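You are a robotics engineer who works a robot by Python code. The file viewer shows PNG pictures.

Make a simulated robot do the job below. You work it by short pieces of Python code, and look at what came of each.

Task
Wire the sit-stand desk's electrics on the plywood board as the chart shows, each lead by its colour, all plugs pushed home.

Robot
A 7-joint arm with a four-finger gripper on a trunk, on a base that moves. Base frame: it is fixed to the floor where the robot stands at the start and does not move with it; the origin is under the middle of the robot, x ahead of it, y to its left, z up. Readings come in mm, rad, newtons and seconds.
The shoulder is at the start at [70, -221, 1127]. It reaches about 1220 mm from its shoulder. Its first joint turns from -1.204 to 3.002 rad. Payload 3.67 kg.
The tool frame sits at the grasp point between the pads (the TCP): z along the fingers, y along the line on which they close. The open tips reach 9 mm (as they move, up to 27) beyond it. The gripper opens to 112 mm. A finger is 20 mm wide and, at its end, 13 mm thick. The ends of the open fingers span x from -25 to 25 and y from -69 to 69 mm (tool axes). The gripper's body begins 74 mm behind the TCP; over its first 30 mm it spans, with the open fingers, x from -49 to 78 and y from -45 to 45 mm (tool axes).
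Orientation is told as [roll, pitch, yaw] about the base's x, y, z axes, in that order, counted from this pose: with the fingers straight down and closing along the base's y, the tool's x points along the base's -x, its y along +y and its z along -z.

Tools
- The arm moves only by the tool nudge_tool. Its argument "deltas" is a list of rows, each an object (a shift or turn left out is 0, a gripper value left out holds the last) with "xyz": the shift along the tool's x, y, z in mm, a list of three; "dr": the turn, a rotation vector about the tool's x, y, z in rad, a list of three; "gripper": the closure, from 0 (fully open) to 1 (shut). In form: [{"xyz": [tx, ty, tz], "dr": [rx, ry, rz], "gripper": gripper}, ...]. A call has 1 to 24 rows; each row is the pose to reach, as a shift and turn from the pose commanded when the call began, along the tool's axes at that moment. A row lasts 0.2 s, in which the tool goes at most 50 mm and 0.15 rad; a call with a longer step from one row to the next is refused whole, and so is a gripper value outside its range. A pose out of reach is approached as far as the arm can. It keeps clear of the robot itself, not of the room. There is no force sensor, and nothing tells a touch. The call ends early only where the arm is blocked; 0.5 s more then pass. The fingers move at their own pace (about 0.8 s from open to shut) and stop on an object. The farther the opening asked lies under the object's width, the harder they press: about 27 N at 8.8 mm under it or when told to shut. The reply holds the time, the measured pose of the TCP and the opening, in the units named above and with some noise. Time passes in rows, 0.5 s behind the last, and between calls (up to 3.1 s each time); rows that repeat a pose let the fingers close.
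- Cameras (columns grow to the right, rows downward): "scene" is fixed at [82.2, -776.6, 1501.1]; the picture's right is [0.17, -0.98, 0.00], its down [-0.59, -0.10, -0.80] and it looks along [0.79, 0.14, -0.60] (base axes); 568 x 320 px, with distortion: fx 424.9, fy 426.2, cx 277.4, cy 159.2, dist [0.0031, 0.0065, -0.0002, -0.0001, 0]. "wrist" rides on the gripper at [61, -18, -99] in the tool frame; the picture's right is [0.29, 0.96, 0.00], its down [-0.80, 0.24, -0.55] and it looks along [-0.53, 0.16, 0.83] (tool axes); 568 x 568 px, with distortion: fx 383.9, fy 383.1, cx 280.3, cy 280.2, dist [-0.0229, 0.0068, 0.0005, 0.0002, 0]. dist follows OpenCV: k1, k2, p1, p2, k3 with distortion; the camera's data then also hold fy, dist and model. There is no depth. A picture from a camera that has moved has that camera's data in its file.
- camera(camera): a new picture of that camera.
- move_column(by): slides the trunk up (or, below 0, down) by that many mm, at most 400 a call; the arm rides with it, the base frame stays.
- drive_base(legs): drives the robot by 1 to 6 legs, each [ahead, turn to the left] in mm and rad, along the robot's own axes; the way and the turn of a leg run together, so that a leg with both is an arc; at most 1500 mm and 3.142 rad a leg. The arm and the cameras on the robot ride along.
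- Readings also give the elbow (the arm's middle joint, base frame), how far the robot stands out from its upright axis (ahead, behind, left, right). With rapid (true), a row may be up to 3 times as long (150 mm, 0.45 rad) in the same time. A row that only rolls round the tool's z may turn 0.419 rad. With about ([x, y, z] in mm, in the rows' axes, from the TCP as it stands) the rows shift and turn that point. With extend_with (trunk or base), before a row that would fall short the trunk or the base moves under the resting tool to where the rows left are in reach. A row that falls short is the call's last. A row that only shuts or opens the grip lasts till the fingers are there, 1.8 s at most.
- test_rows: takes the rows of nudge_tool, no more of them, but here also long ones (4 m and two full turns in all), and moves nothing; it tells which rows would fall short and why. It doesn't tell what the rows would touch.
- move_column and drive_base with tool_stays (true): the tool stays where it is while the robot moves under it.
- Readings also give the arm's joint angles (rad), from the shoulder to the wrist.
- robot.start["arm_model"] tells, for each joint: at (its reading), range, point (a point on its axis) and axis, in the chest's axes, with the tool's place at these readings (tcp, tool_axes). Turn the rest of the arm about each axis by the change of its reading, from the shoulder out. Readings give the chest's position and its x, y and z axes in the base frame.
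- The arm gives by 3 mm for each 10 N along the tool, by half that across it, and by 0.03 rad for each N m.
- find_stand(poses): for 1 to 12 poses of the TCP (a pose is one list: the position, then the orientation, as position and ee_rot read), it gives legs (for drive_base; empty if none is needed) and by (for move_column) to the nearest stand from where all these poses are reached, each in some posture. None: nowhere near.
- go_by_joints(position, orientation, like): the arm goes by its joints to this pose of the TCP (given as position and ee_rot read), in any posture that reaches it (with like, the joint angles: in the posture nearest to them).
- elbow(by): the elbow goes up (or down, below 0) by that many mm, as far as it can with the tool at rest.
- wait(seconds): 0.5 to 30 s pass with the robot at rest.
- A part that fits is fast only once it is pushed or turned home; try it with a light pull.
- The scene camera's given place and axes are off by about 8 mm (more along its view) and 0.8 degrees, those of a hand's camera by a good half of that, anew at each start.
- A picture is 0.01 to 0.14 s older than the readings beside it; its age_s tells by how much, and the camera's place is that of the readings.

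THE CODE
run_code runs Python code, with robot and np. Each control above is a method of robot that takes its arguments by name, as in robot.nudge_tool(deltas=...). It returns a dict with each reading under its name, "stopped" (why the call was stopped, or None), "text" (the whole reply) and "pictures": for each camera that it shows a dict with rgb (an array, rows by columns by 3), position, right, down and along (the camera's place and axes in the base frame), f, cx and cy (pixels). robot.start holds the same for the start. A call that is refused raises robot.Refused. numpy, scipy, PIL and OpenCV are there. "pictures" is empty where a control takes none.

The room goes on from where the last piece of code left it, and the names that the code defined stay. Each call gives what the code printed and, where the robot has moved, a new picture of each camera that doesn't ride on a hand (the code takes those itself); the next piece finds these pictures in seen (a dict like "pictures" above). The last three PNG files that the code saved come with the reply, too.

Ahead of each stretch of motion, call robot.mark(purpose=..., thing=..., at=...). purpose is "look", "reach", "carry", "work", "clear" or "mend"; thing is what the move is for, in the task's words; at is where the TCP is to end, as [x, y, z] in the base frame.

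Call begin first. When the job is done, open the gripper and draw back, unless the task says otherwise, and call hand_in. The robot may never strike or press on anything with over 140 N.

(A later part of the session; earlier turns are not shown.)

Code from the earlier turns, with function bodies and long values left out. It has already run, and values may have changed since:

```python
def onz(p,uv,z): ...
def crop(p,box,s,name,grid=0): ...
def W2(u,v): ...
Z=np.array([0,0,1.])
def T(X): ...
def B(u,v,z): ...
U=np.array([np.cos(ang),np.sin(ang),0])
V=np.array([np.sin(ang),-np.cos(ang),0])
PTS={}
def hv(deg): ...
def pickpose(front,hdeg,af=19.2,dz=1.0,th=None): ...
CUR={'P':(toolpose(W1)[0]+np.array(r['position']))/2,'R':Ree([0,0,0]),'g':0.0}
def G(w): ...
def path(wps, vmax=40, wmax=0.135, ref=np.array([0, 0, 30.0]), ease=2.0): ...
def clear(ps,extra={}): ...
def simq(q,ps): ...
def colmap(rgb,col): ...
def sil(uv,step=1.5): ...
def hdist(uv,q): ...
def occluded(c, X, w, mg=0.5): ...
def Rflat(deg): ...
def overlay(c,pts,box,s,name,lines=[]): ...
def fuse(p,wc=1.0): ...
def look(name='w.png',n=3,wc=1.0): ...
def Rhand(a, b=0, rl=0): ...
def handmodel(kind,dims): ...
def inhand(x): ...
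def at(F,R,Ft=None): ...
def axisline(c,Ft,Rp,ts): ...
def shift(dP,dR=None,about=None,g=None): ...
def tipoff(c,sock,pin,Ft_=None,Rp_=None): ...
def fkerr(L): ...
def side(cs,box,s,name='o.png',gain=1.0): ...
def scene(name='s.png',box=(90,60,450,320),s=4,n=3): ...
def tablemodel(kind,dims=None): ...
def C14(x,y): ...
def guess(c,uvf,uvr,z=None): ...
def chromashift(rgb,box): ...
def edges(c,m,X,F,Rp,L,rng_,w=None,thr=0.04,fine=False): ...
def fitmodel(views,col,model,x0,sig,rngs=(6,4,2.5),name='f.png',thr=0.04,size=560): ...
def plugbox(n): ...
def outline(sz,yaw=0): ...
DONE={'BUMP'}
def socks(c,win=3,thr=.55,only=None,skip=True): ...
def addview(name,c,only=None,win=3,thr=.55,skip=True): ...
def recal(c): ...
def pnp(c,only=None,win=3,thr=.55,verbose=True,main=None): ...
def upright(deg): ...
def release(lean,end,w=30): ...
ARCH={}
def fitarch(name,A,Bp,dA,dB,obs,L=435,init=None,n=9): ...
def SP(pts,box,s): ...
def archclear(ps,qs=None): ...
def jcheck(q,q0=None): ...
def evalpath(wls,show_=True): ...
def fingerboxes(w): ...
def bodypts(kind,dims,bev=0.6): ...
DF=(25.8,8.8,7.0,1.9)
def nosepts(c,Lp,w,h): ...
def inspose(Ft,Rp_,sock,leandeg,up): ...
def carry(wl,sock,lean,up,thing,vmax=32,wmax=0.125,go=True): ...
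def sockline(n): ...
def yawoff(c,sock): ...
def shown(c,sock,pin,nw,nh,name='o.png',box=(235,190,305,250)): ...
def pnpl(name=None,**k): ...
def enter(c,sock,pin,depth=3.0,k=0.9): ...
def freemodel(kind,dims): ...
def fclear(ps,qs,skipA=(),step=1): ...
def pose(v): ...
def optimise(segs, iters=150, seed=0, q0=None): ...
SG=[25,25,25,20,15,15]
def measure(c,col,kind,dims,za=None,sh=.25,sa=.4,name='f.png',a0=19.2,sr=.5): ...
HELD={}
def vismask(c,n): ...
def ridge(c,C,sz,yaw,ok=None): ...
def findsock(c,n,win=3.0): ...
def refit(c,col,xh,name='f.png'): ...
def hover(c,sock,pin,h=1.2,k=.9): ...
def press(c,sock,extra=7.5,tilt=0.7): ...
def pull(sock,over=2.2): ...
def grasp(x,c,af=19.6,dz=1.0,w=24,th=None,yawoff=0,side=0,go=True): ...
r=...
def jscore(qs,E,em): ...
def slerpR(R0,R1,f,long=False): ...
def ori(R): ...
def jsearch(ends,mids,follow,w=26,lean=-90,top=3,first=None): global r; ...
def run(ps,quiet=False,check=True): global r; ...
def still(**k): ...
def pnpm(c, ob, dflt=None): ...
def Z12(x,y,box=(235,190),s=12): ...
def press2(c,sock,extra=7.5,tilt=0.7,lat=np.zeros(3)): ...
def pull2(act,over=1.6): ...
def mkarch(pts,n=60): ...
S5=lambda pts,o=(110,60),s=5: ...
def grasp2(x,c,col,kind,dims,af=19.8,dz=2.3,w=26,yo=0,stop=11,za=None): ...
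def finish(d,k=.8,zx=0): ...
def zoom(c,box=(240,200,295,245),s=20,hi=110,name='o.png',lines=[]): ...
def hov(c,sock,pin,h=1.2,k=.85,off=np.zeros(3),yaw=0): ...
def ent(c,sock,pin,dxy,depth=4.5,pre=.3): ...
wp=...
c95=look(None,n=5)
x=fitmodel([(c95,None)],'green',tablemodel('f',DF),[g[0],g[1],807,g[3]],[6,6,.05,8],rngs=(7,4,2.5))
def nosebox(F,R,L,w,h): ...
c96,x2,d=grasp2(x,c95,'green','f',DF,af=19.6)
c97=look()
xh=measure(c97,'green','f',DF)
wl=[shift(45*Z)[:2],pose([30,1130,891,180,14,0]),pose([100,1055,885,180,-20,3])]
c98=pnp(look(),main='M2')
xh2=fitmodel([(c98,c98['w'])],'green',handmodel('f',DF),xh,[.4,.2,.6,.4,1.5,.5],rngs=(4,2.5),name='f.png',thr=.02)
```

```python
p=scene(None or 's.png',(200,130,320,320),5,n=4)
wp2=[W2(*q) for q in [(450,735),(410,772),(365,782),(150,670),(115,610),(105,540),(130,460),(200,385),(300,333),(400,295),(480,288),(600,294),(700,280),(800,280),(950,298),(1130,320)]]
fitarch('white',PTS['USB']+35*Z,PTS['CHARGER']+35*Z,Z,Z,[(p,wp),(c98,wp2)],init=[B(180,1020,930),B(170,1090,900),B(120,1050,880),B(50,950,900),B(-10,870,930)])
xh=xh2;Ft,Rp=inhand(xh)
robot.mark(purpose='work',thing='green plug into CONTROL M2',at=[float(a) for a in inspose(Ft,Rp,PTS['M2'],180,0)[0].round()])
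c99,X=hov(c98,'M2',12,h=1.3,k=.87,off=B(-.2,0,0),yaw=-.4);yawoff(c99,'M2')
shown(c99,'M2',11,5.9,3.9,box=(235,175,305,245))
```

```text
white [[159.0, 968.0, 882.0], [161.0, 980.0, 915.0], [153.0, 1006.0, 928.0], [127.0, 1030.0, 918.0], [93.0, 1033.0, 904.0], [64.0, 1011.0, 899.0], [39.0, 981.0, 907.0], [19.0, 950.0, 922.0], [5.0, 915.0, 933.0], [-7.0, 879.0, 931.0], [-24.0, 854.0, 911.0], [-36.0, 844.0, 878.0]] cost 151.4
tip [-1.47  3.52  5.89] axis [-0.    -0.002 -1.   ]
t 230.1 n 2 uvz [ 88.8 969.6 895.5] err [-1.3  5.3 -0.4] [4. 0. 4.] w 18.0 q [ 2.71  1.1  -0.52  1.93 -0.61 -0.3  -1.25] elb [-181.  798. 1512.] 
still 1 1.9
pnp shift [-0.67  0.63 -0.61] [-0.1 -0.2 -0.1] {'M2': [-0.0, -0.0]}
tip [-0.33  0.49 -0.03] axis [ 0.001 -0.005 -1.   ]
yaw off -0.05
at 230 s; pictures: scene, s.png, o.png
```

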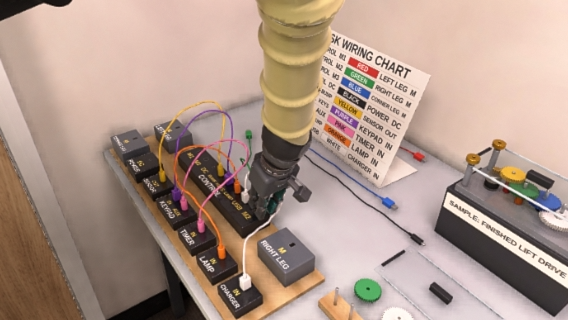

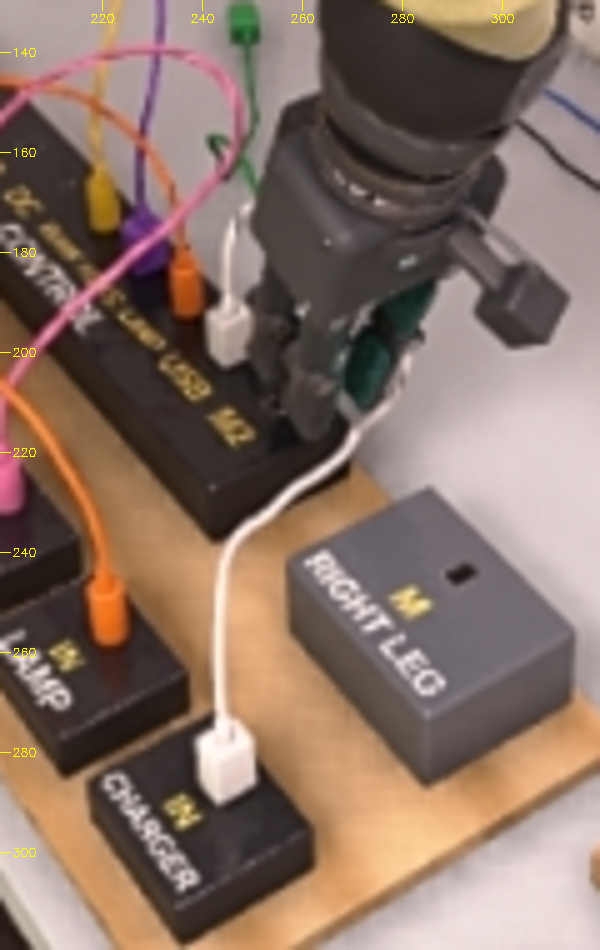

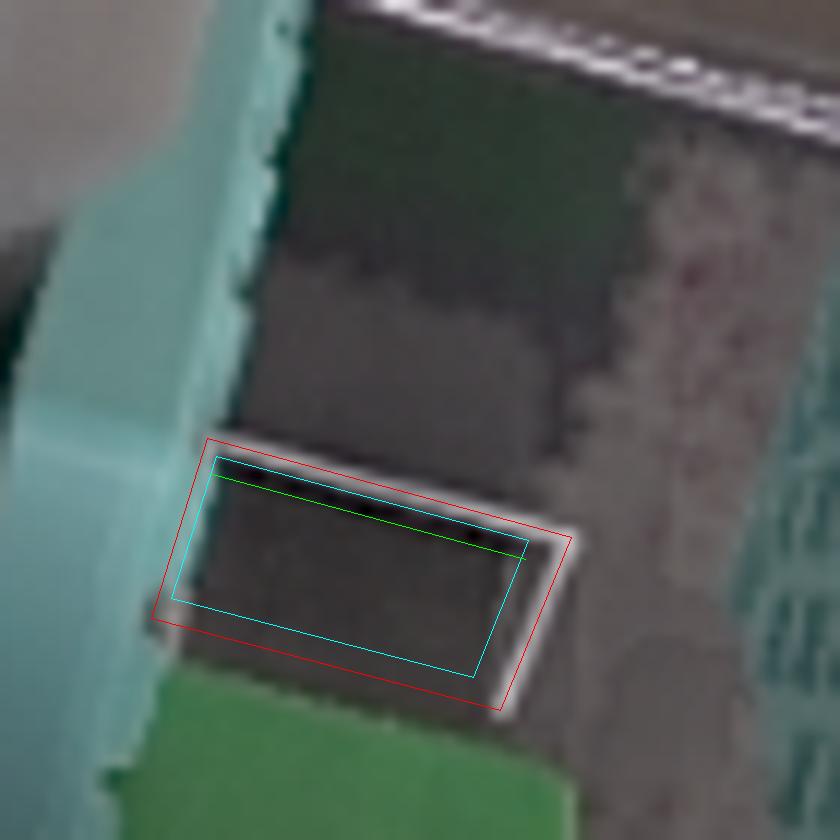

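```python
c100,X=ent(c99,'M2',12,-0.3*V,depth=5)
side([c99,c100],(235,170,315,280),8,gain=1.6)
```

```text
tip [-0.33  0.49 -0.03] axis [ 0.001 -0.005 -1.   ]
t 231.4 n 4 uvz [ 88.4 968.2 892.6] err [-1.6  4.2  1.7] [1. 6. 7.] w 18.0 q [ 2.71  1.11 -0.51  1.92 -0.61 -0.3  -1.26] elb [-183.  797. 1507.] 
still 4 2.9
pnp shift [-0.55 -0.12 -0.76] [ 0.  -0.2  0. ] {'M2': [0.1, -0.2]}
tip [ 0.35 -0.15 -2.86] axis [ 0.006 -0.002 -1.   ]
at 231 s; pictures: scene, o.png
```

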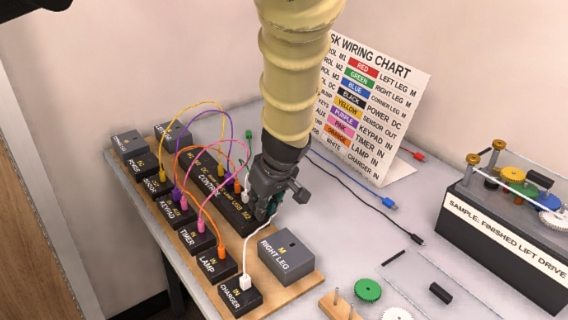

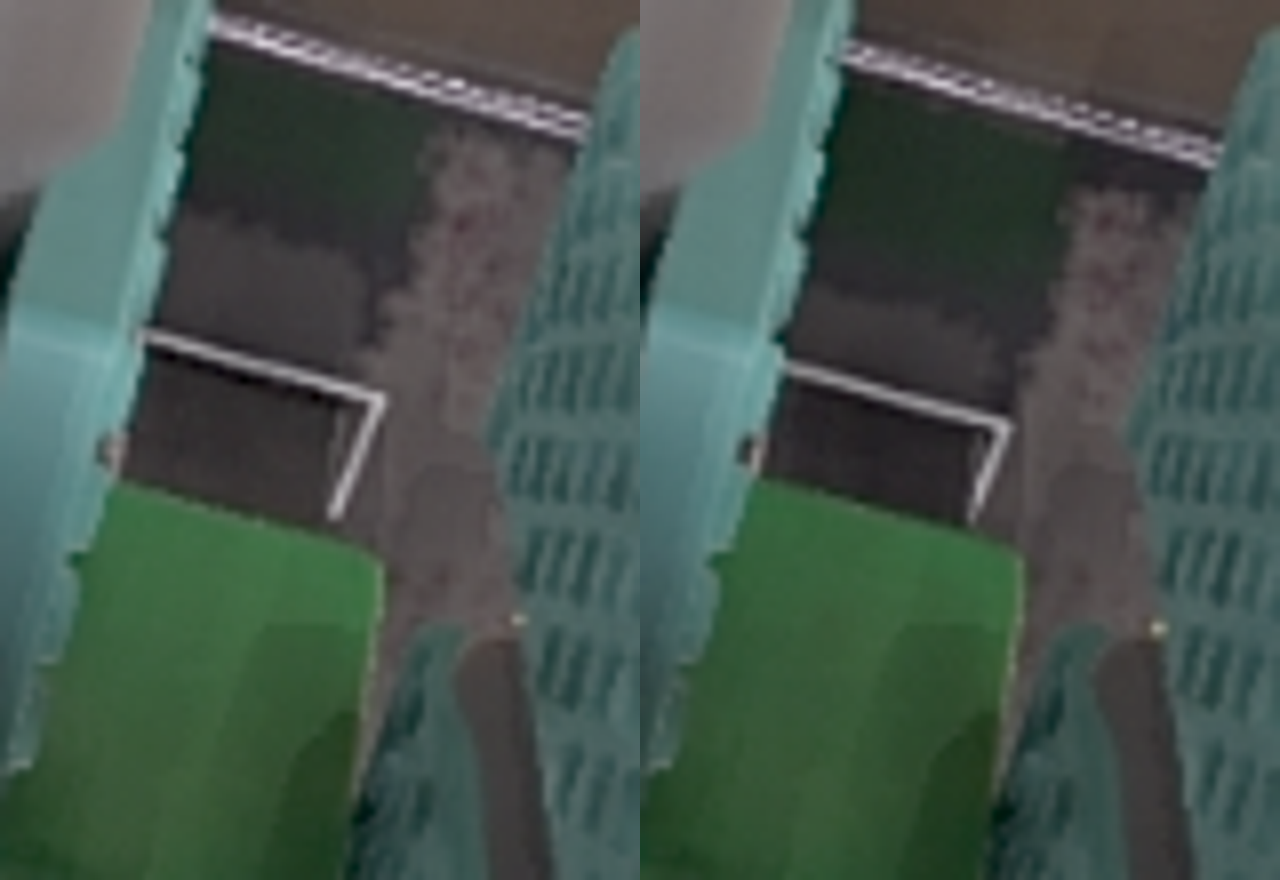

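```python
press2(c100,'M2',extra=8.5,tilt=0.9,lat=-.3*U)
still();c101=pnpm(look(None,wc=0),{},B(-.55,-.1,-.7));tipoff(c101,'M2',0);clear([(c101['Pt'],c101['Rt'],G(18))])
side([c100,c101],(225,170,325,320),6,gain=1.6)
```

```text
tip [ 0.28 -0.13  9.14] axis [ 0.006 -0.002 -1.   ]
t 232.5 n 5 uvz [ 89.6 968.4 884. ] err [-0.7  4.4  9. ] [-8. 17.  7.] w 18.0 q [ 2.67  1.12 -0.49  1.91 -0.62 -0.28 -1.25] elb [-180.  805. 1499.] 
still 0 4.3
tip [0.32 0.25 0.21] axis [ 0.003  0.006 -1.   ]
rows 1 clear {'board': (37.1, 0), 'ctl': (9.2, 0), 'rleg': (36.9, 0), 'pUSB': (29.6, 0)}
at 233 s; pictures: scene, o.png
```

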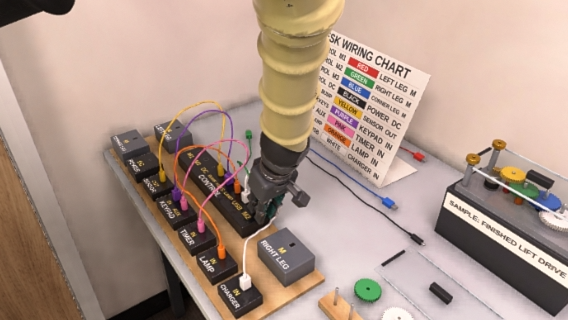

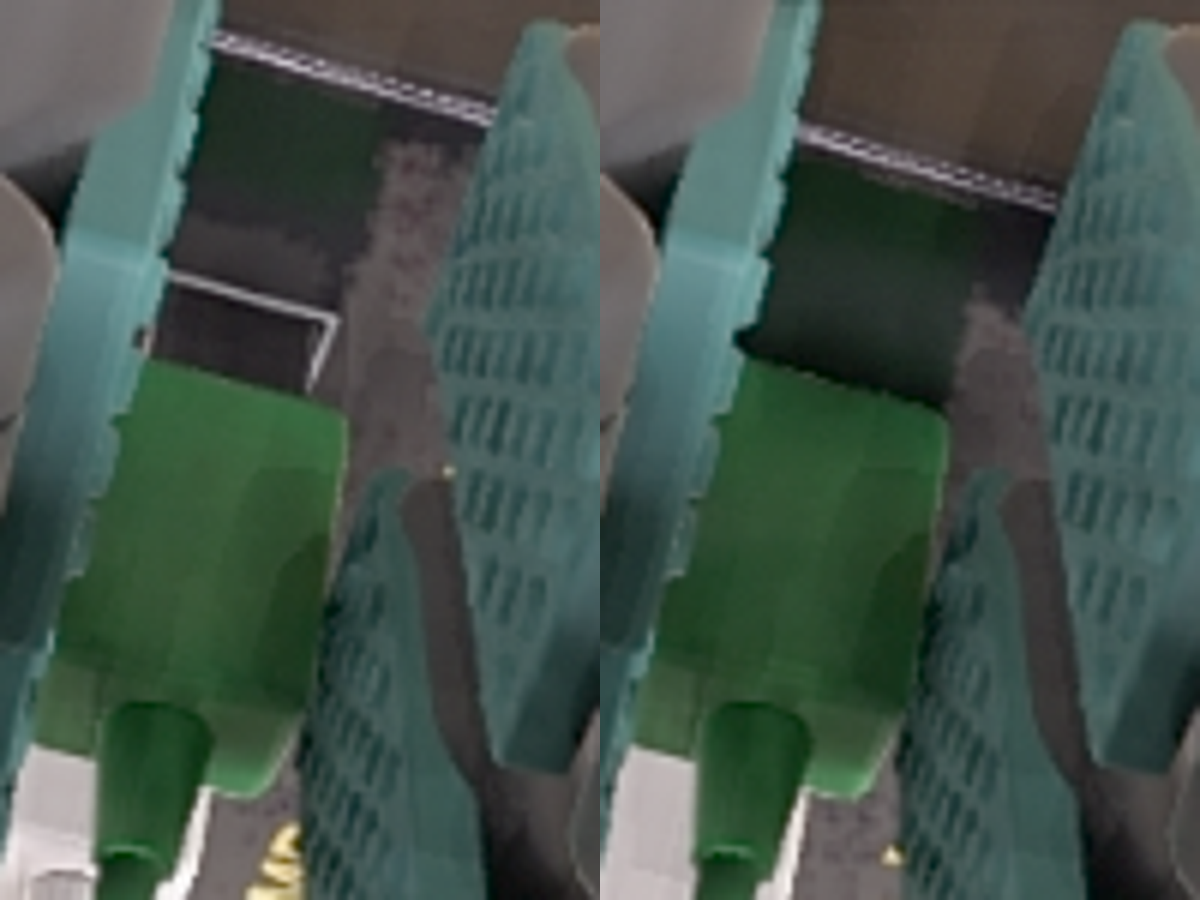

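```python
pull2(r['position'][2],2.0)
still();c102=pnpm(look(None,wc=0,n=5),{},B(-.55,-.1,-.7));tipoff(c102,'M2',0)
side([c101,c102],(235,180,315,260),8,gain=1.8)
p=scene('s.png',(225,115,275,175),14,n=8)
crop(c102,(0,290,100,370),9,'w.png',10)
```

```text
t 233.3 n 2 uvz [ 89.6 968.6 884.1] err [-0.5  4.6 -1.4] [-1. -2.  5.] w 18.0 q [ 2.68  1.11 -0.5   1.92 -0.62 -0.28 -1.25] elb [-181.  801. 1500.] 
still 1 1.7
tip [ 0.2   0.56 -0.27] axis [-0.     0.001 -1.   ]
at 233 s; pictures: scene, o.png, s.png, w.png
```

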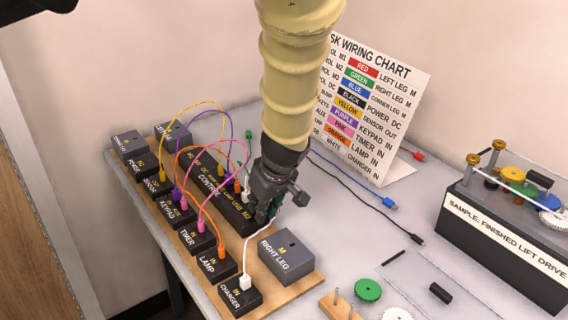

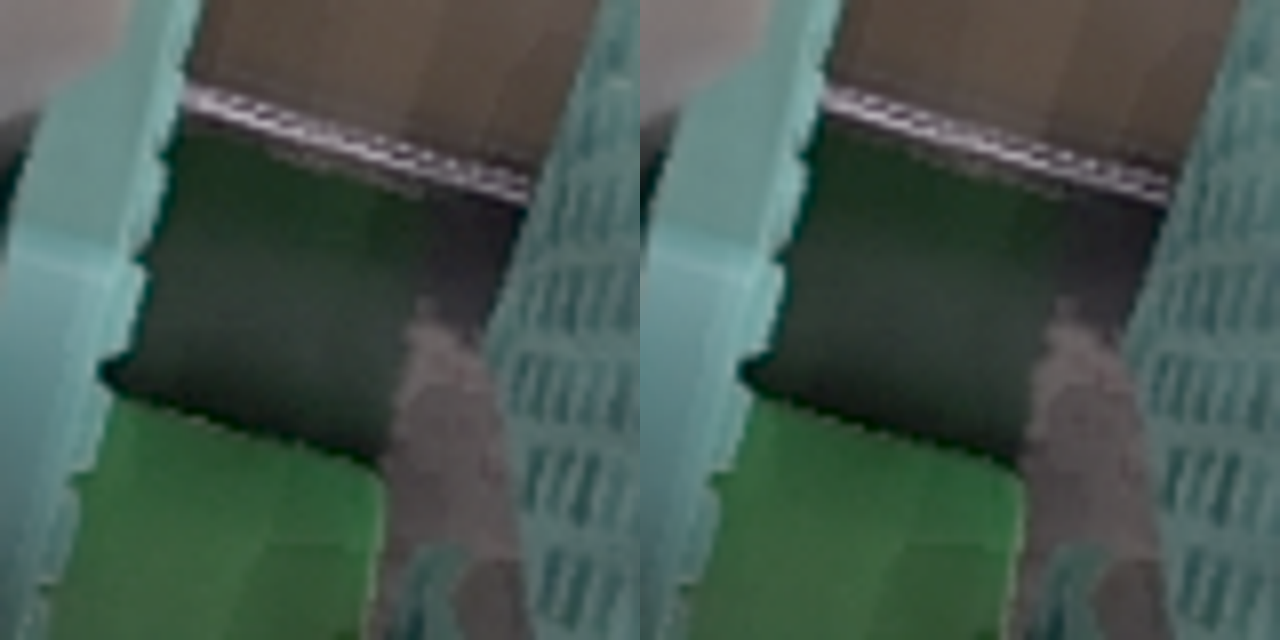

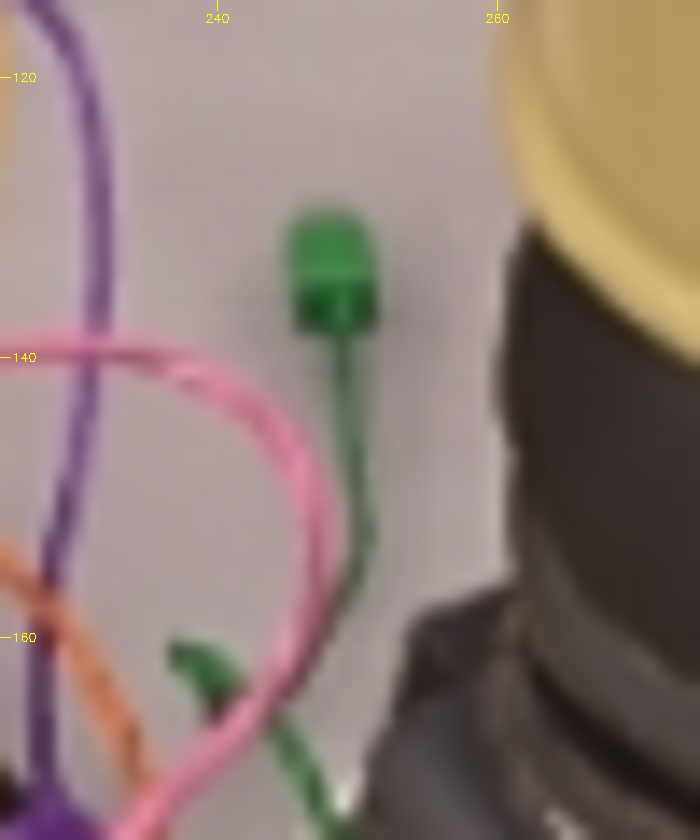

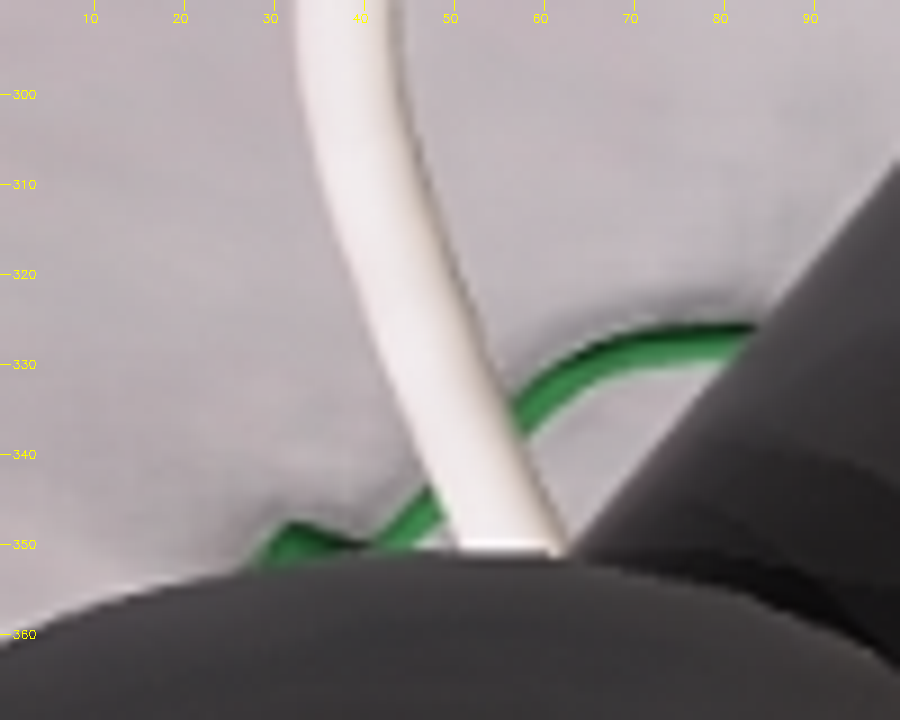

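```python
DONE.add('M2');plugbox('M2');HELD.clear()
g=T(onz(p,(247.8,131),807));print(g)
xg=fitmodel([(p,None),(c98,None)],'green',tablemodel('f',DF),[g[0],g[1],807,28],[6,6,.05,8],rngs=(3,2.5))
ARCH['green']=mkarch([[119,968,885],[125,972,930],[170,995,950],[240,1030,890],[310,1075,815],[360,1110,803],[430,1150,807]])
P0,R0=CUR['P'].copy()-1.5*Z,CUR['R'].copy()
Pg,Rg=pickpose(B(xg[0],xg[1],0),xg[3],af=19.5,dz=2.3)
F0,Rp0=inhand([19.8,3.4,-.4,21,0,0])
Pi,Ri=inspose(F0,Rp0,PTS['RLEG'],180,17.5)
segs=[dict(start=[(P0+28*Z+18*hv(180),R0,G(27))],via=[([85,990,965,172,-15,0],SG),([250,1160,990,95,12,15],SG),([400,1160,930,40,50,0],SG)],end=[(Pg+55*Z,Rg)],skip=('green',),trim=(5,3)),
      dict(via=[],end=[(Pg,Rg)],trim=(9,9)),
      dict(start=[(Pg+45*Z,Rg)],via=[([380,1160,930,40,42,8],SG),([200,1160,965,95,0,0],SG),([10,1080,930,165,-16,0],SG)],end=[(Pi+28*Z+14*V,Ri),(Pi,Ri)],skip=('green',),trim=(3,3))]
sc,wls=optimise(segs,iters=200)
```

```text
[ 465.096 1162.152  807.   ]
fit [ 457.99 1158.73  806.99   27.35] n [16, 35] med px 0.19
score -0.96 [[74.0, 1009.0, 943.0, 162.0, -7.0, 2.0], [270.0, 1163.0, 988.0, 104.0, -1.0, 17.0], [419.0, 1147.0, 964.0, 42.0, 43.0, 0.0], [359.0, 1160.0, 924.0, 32.0, 33.0, 10.0], [191.0, 1123.0, 965.0, 115.0, -4.0, -11.0], [-1.0, 1163.0, 945.0, 165.0, -13.0, 0.0]]
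   rows,mg,j6,dq,elbow u,u,z,(box,arch) [28.0, 0.16, 0.1, 0.28, -193.0, 251.0, 1415.0, (92, 38)]
   rows,mg,j6,dq,elbow u,u,z,(box,arch) [4.0, 0.17, 1.08, 0.04, 231.0, 235.0, 1363.0, None]
   rows,mg,j6,dq,elbow u,u,z,(box,arch) [34.0, 0.17, 0.75, 0.22, 195.0, 407.0, 1371.0, (73, 24)]
at 233 s; pictures: f.png
```

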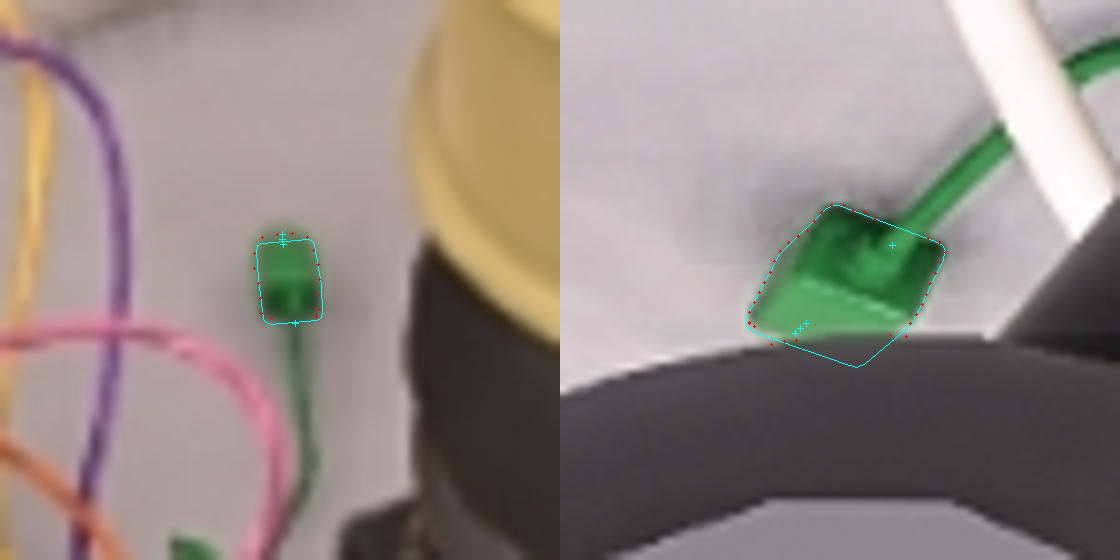

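```python
ps=release(180,[pose([80,1003,950,164,-8,2]),pose([265,1163,988,104,0,17]),pose([410,1150,945,42,46,0]),(Pg+55*Z,Rg)],w=27)
qs,E,em=simq(np.array(r['joint angles']),ps);js=jscore(qs,E,em);print(js,len(ps),qs[-1].round(2));clear(ps[4:]);archclear(ps[4:],qs[4:])
if js[1][0]>.08 and js[1][2]<.32:
    robot.mark(purpose='reach',thing='green lead, second plug',at=[float(a) for a in Pg.round()])
    run(ps)
    still();c103=look()
    p=scene('s.png',(110,80,360,320),5,n=6)
```

```text
(np.float64(0.29594822585472724), (np.float64(0.16), np.float64(0.06), np.float64(0.32), np.float64(-194.0), np.float64(269.0), np.float64(1413.0))) 29 [ 1.83  0.4  -0.26  1.52 -0.88  1.11 -2.8 ]
rows 25 clear {}
arches {'yellow': (14, 22, 'wrist'), 'purple': (-11, 24, 'forearm'), 'pink': (22, 22, 'wrist'), 'orange': (25, 24, 'wrist'), 'white': (11, 0, 'fingers'), 'green': (7, 24, 'wrist')}
at 233 s; pictures: none, as the robot has not moved
```

```python
segs=[dict(start=[(P0+28*Z+18*hv(180),R0,G(27))],via=[([78,1005,948,162,-7,2],[10,10,8,10,10,10]),([270,1163,988,104,-1,17],SG),([415,1150,955,42,43,0],[15,15,15,10,10,10])],end=[(Pg+55*Z,Rg)],skip=('green',),trim=(5,3)),dict(via=[],end=[(Pg,Rg)],trim=(9,9))]
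sc,wls=optimise(segs,iters=200,seed=3)
ps=release(180,wls[0][1:],w=27)
qs,E,em=simq(np.array(r['joint angles']),ps);js=jscore(qs,E,em);print(js,len(ps),qs[-1].round(2));clear(ps[4:]);archclear(ps[4:],qs[4:])
if js[1][0]>.08 and js[1][2]<.3:
    robot.mark(purpose='reach',thing='green lead, second plug',at=[float(a) for a in Pg.round()])
    run(ps)
    still();c103=look()
    p=scene('s.png',(110,80,360,320),5,n=6)
```

```text
score 0.88 [[82.0, 1005.0, 948.0, 162.0, -7.0, -4.0], [278.0, 1163.0, 988.0, 132.0, -1.0, 17.0], [415.0, 1150.0, 955.0, 42.0, 43.0, 0.0]]
   rows,mg,j6,dq,elbow u,u,z,(box,arch) [30.0, 0.16, 0.08, 0.18, -193.0, 313.0, 1405.0, (96, 37)]
   rows,mg,j6,dq,elbow u,u,z,(box,arch) [4.0, 0.26, 1.18, 0.04, 284.0, 284.0, 1353.0, None]
(np.float64(1.0002392788846053), (np.float64(0.16), np.float64(0.07), np.float64(0.19), np.float64(-195.0), np.float64(313.0), np.float64(1405.0))) 32 [ 1.81  0.32 -0.34  1.52 -0.81  1.18 -2.73]
rows 28 clear {'pM2': (37.6, 0)}
arches {'yellow': (15, 25, 'wrist'), 'purple': (-12, 27, 'forearm'), 'pink': (25, 25, 'wrist'), 'orange': (25, 27, 'wrist'), 'white': (7, 0, 'fingers'), 'green': (7, 27, 'wrist')}
t 237.2 n 16 uvz [ 282.9 1163.5 1029.9] err [2.  1.3 1.8] [-3. -5.  6.] w 27.3 q [ 2.38  0.84  0.02  1.58 -0.9  -0.48 -1.72] elb [ -16.  837. 1551.] 
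t 241.4 n 16 uvz [ 429.5 1140.5  893.4] err [ 3.3 -1.9  3.1] [-1. -3.  7.] w 27.3 q [ 1.82  0.34 -0.32  1.52 -0.84  1.16 -2.75] elb [ 274.  849. 1412.] 
still 5 7.2
at 241 s; pictures: scene, w.png, s.png
```

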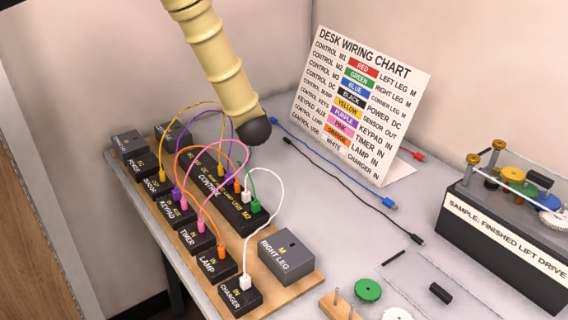

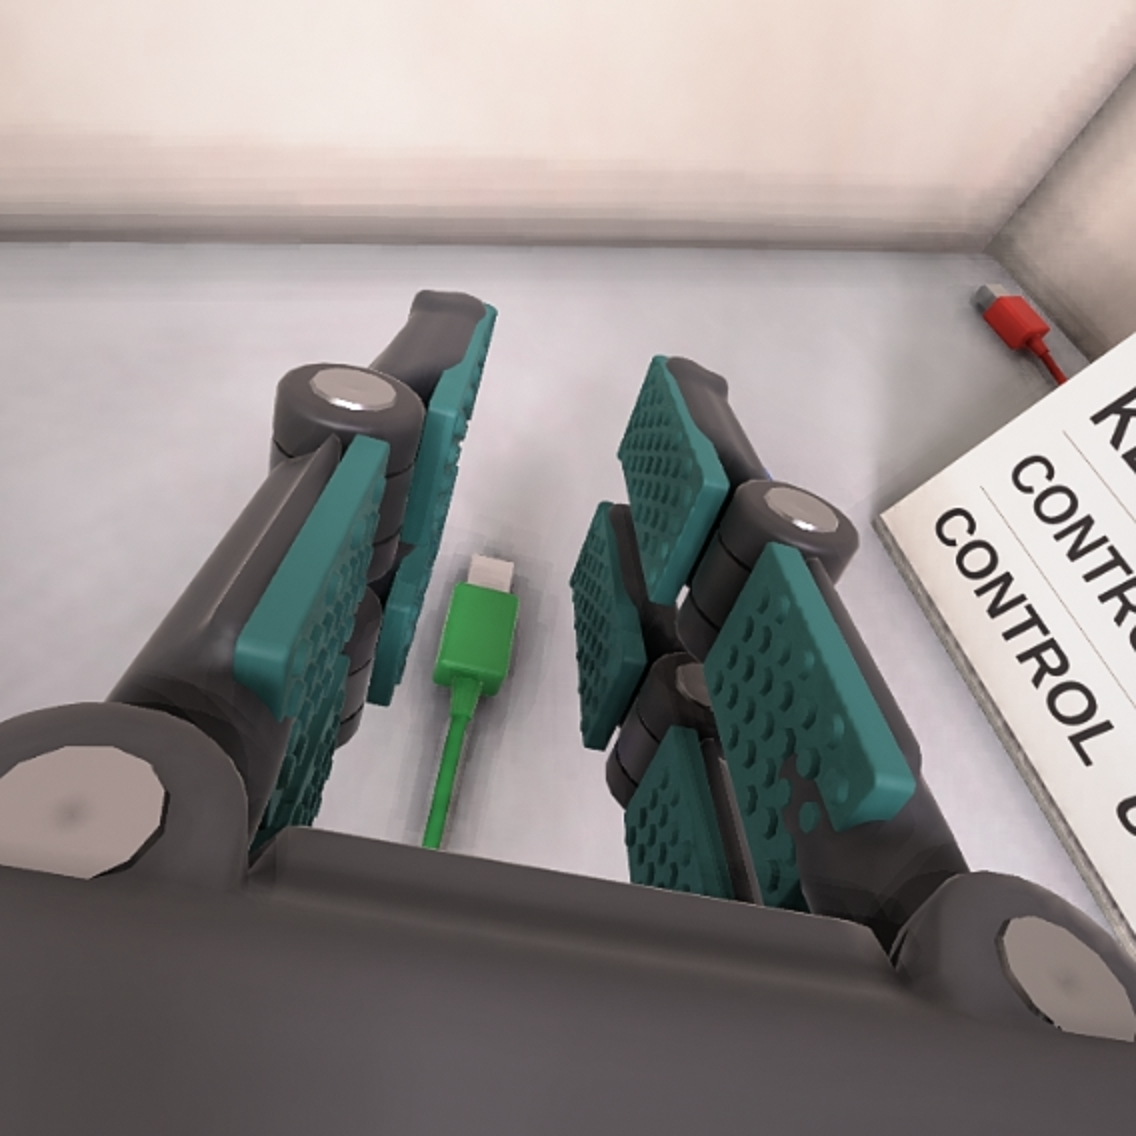

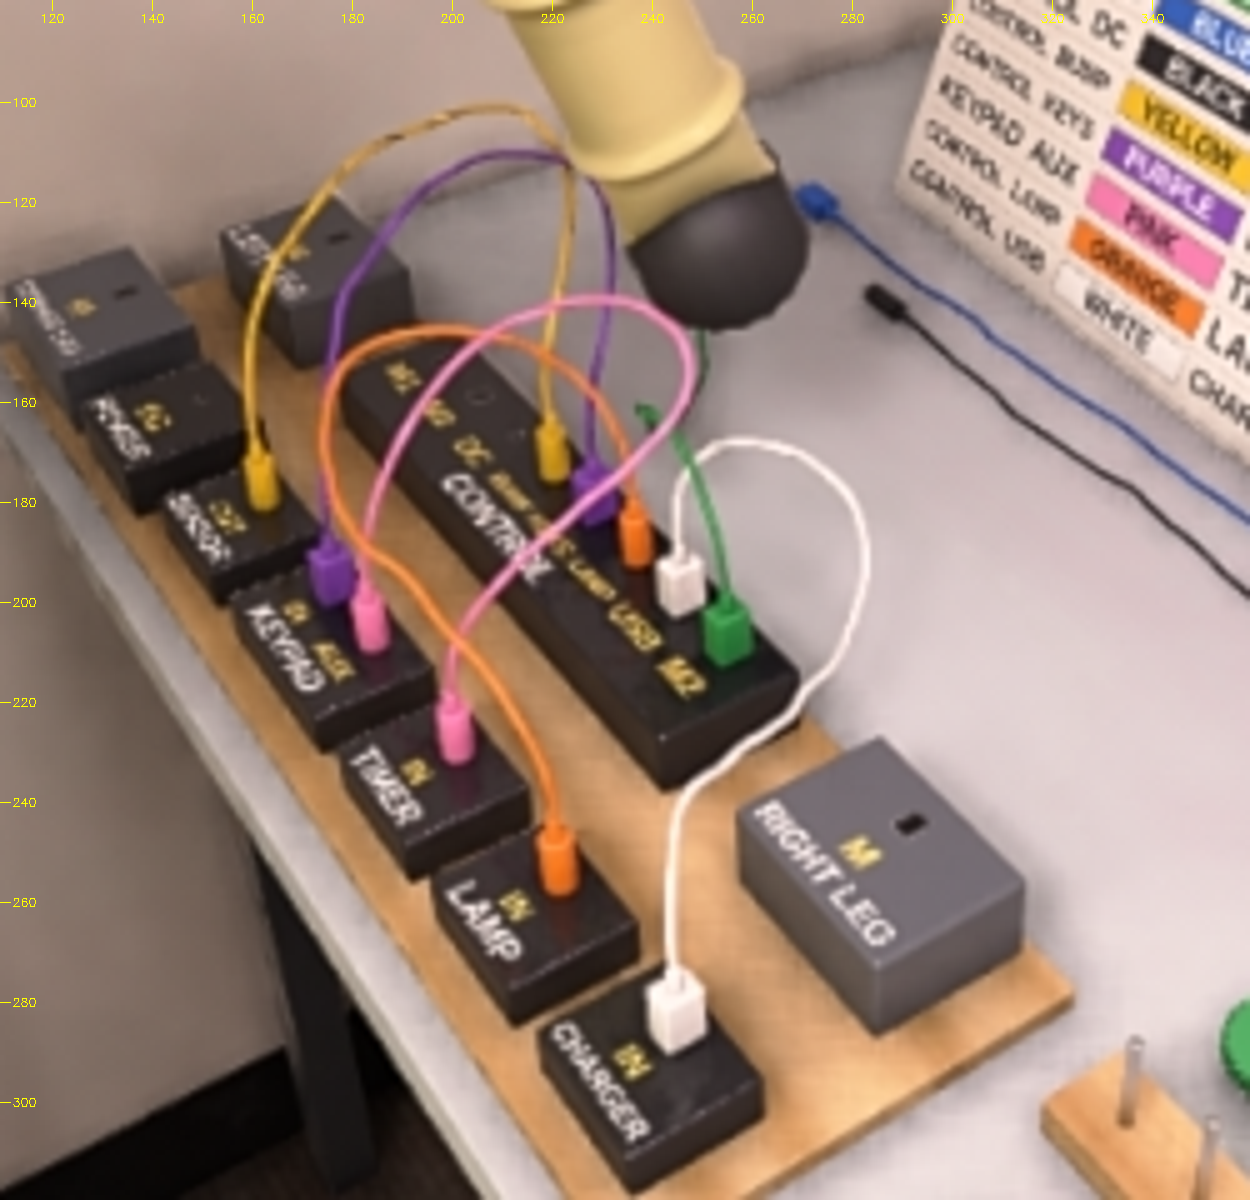

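```python
c103=look(None,n=5)
g=T(onz(c103,W2(1003,305),807));print(g)
xrl=fitmodel([(c103,None)],'red',tablemodel('f',DF),[g[0],g[1],807,0],[8,8,.05,8],rngs=(7,4,2.5),name='o.png')
print('corner',T(onz(c103,W2(988,250),800)).round(),'chart corner',T(onz(c103,W2(876,525),800)).round())
g=guess(c103,(486,602),(468,682));print(np.round(g,1))
x=fitmodel([(c103,None)],'green',tablemodel('f',DF),[g[0],g[1],807,g[3]],[6,6,.05,8],rngs=(7,4,2.5),name='s.png')
if abs(x[0]-g[0])<4 and abs(x[1]-g[1])<3 and abs(x[3]-g[3])<5:
    c104,x2,d=grasp2(x,c103,'green','f',DF,af=19.8)
```

```text
[ 574.178 1479.67   807.   ]
fit [ 574.27 1477.18  807.     -0.66] n [54] med px 0.18
corner [ 628. 1524.  800.] chart corner [ 467. 1316.  800.]
[ 462.3 1160.9  806.5   28.9]
fit [ 463.29 1160.82  806.99   27.92] n [101] med px 0.33
rows 5 clear {'table': (13.3, 4), 'pBUMP': (38.9, 4), 'pKEYS': (33.9, 4)}
t 242.9 n 5 uvz [ 431.5 1145.   850.2] err [1.4 0.3 3.9] [ 0. -3.  3.] w 25.9 q [ 1.72  0.35 -0.28  1.44 -0.8   1.14 -2.76] elb [ 276.  854. 1370.] 
still 2 6.9
fit [ 463.49 1159.48  806.99   27.08] n [122] med px 0.39
left to go [ -0.14  -2.07 -12.99]
at 243 s; pictures: scene, o.png, s.png, f.png
```

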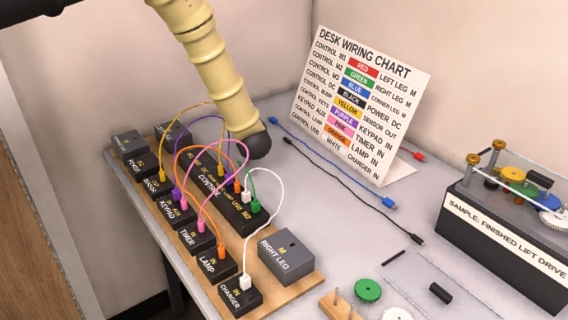

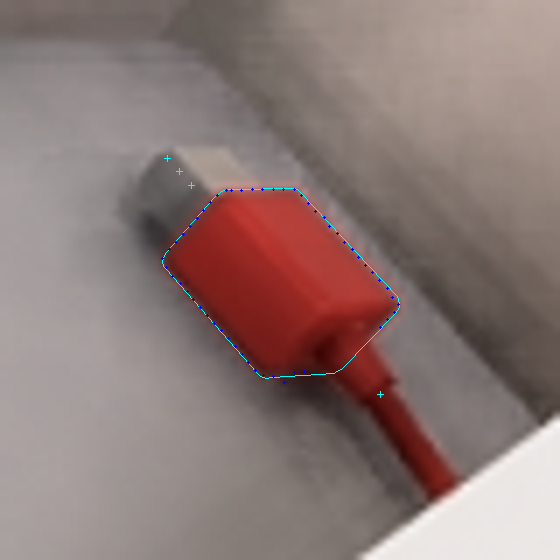

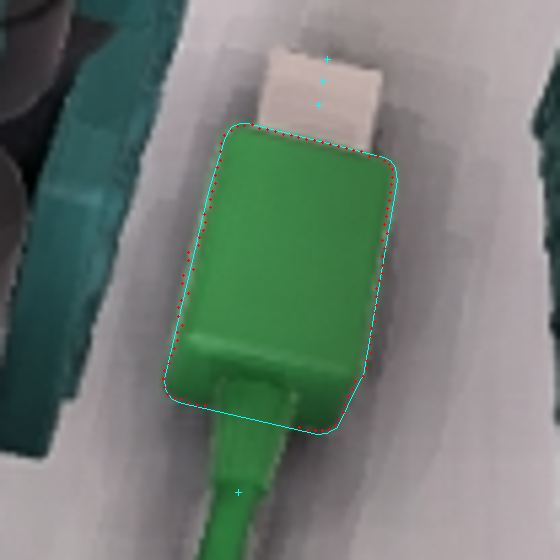

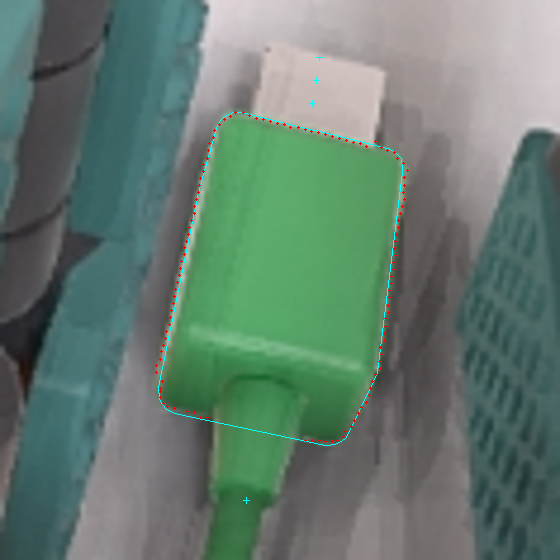

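```python
finish(d,zx=-.8)
still();c105=look(); HELD.update(kind='f',dims=DF,nose=(11,5.9,3.9)); xh=measure(c105,'green','f',DF); Ft,Rp=inhand(xh)
Pi,Ri=inspose(Ft,Rp,PTS['RLEG'],180,17.5)
segs=[dict(start=[shift(40*Z+10*V)[:2]],via=[([375,1170,925,42,38,8],SG),([190,1160,965,105,-2,-5],SG),([0,1095,935,168,-15,0],SG)],end=[(Pi+26*Z+16*V-6*U,Ri),(Pi,Ri)],skip=('green','white'),trim=(3,3))]
sc,wls=optimise(segs,iters=150);ps,qs=evalpath(wls)
```

```text
t 244.4 n 4 uvz [ 432.2 1144.   837.7] err [2.2 0.8 3.6] [ 0. -3.  3.] w 17.9 q [ 1.7   0.35 -0.28  1.42 -0.79  1.15 -2.76] elb [ 278.  854. 1358.] 
still 0 7.8
prior h,a 3.49 21.16
fit [20.25  3.3  -0.62 20.97 -0.63  0.08] n [75] med px 0.3
score -0.07 [[373.0, 1173.0, 927.0, 33.0, 41.0, 8.0], [184.0, 1160.0, 956.0, 105.0, -2.0, -2.0], [-29.0, 1114.0, 938.0, 172.0, -24.0, 2.0]]
   rows,mg,j6,dq,elbow u,u,z,(box,arch) [32.0, 0.24, 0.76, 0.2, 164.0, 372.0, 1362.0, (76, 38)]
rows 32 clear {'table': (10.5, 0), 'rleg': (19.8, 31), 'pBUMP': (39.1, 0), 'pKEYS': (34.0, 0)}
arches {'yellow': (9, 0, 'forearm'), 'purple': (-30, 0, 'forearm'), 'pink': (18, 0, 'forearm'), 'orange': (24, 0, 'wrist'), 'white': (36, 31, 'fingers'), 'green': (-18, 0, 'forearm')}
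margins [0.94 0.48 1.53 0.65 0.84 0.71 0.25] j6min 0.76 dq 0.19 err 0.000 elbow u 168.0 372.0 zmin 1362.0 end [ 1.91  0.45 -0.96  1.86 -1.64  1.13  0.17]
at 244 s; pictures: scene, w.png, f.png
```

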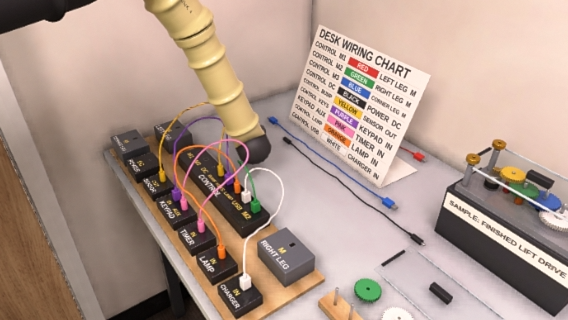

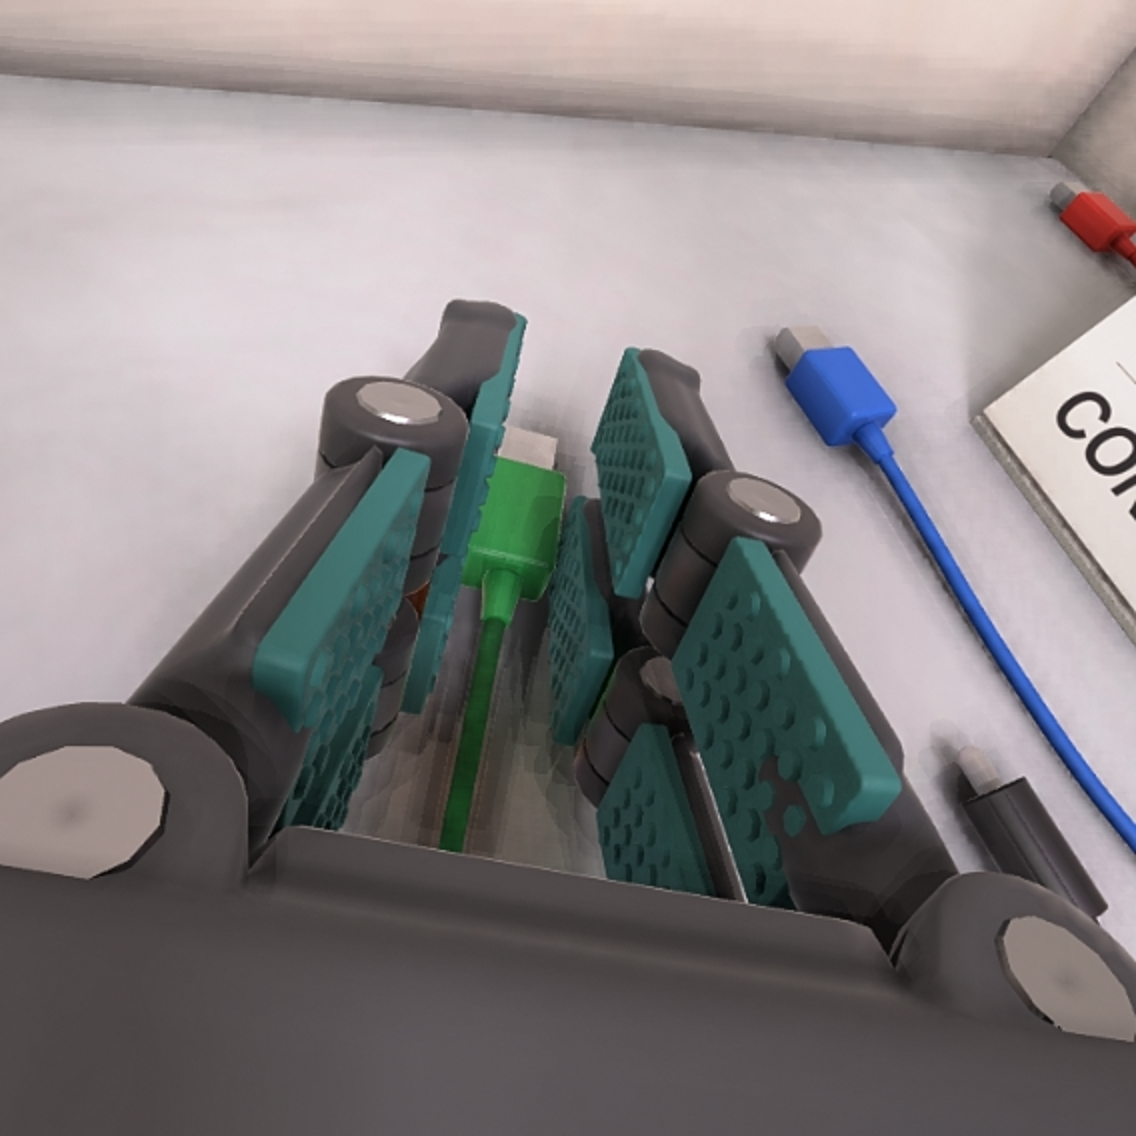

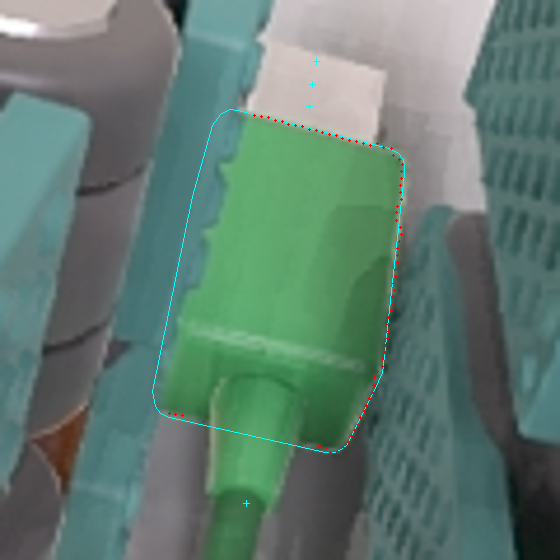

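```python
w_=[shift(40*Z+10*V)[:2],pose([373,1173,927,35,41,8]),pose([184,1160,960,105,-2,-2]),pose([-10,1095,940,170,-20,2]),(Pi+26*Z+16*V-6*U,Ri),(Pi,Ri)]
ps,qs=evalpath([w_]);ps=path(w_,vmax=34,wmax=.128)
robot.mark(purpose='carry',thing='green lead, second plug to RIGHT LEG M',at=[float(a) for a in (Pi-17.5*Z).round()])
run(ps+[ps[-1]])
still();c106=pnp(look(),main='RLEG',thr=.3)
xh2=fitmodel([(c106,c106['w'])],'green',handmodel('f',DF),xh,[.4,.2,.6,.4,1.5,.5],rngs=(4,2.5),name='f.png',thr=.02)
tipoff(c106,'RLEG',12);tipoff(c106,'RLEG',12,*inhand(xh2));yawoff(c106,'RLEG')
shown(c106,'RLEG',11,5.9,3.9,box=(235,175,305,245))
```

```text
rows 31 clear {'table': (10.5, 0), 'rleg': (19.8, 30), 'pBUMP': (39.1, 0), 'pKEYS': (34.0, 0)}
arches {'yellow': (9, 0, 'forearm'), 'purple': (-30, 0, 'forearm'), 'pink': (18, 0, 'forearm'), 'orange': (24, 0, 'wrist'), 'white': (36, 30, 'fingers'), 'green': (-18, 0, 'forearm')}
margins [0.93 0.48 1.53 0.65 0.83 0.77 0.25] j6min 0.74 dq 0.20 err 0.000 elbow u 196.0 369.0 zmin 1362.0 end [ 1.91  0.45 -0.96  1.86 -1.65  1.12  0.17]
t 248.3 n 17 uvz [ 199.6 1174.6 1005.8] err [1.5 1.9 3.6] [-4. -1.  5.] w 17.9 q [ 1.85  0.08 -0.99  1.41 -1.97  1.04 -0.36] elb [ 375.  781. 1450.] 
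t 252.0 n 17 uvz [-46.3 971.4 914.2] err [-0.5  3.7  3.2] [-2. -1.  9.] w 17.9 q [ 1.91  0.44 -0.97  1.86 -1.64  1.14  0.17] elb [ 201.  864. 1457.] 
still 3 2.1
pnp shift [0.65 0.42 0.51] [-0.1  0.2 -0. ] {'RLEG': [-0.0, 0.0]}
fit [20.26  3.34 -0.9  20.97 -1.36  0.  ] n [76] med px 0.15
tip [0.71 2.81 7.99] axis [ 0.     0.001 -1.   ]
tip [0.67 3.24 7.97] axis [ 0.     0.014 -1.   ]
yaw off -0.76
at 252 s; pictures: scene, w.png, f.png, o.png
```

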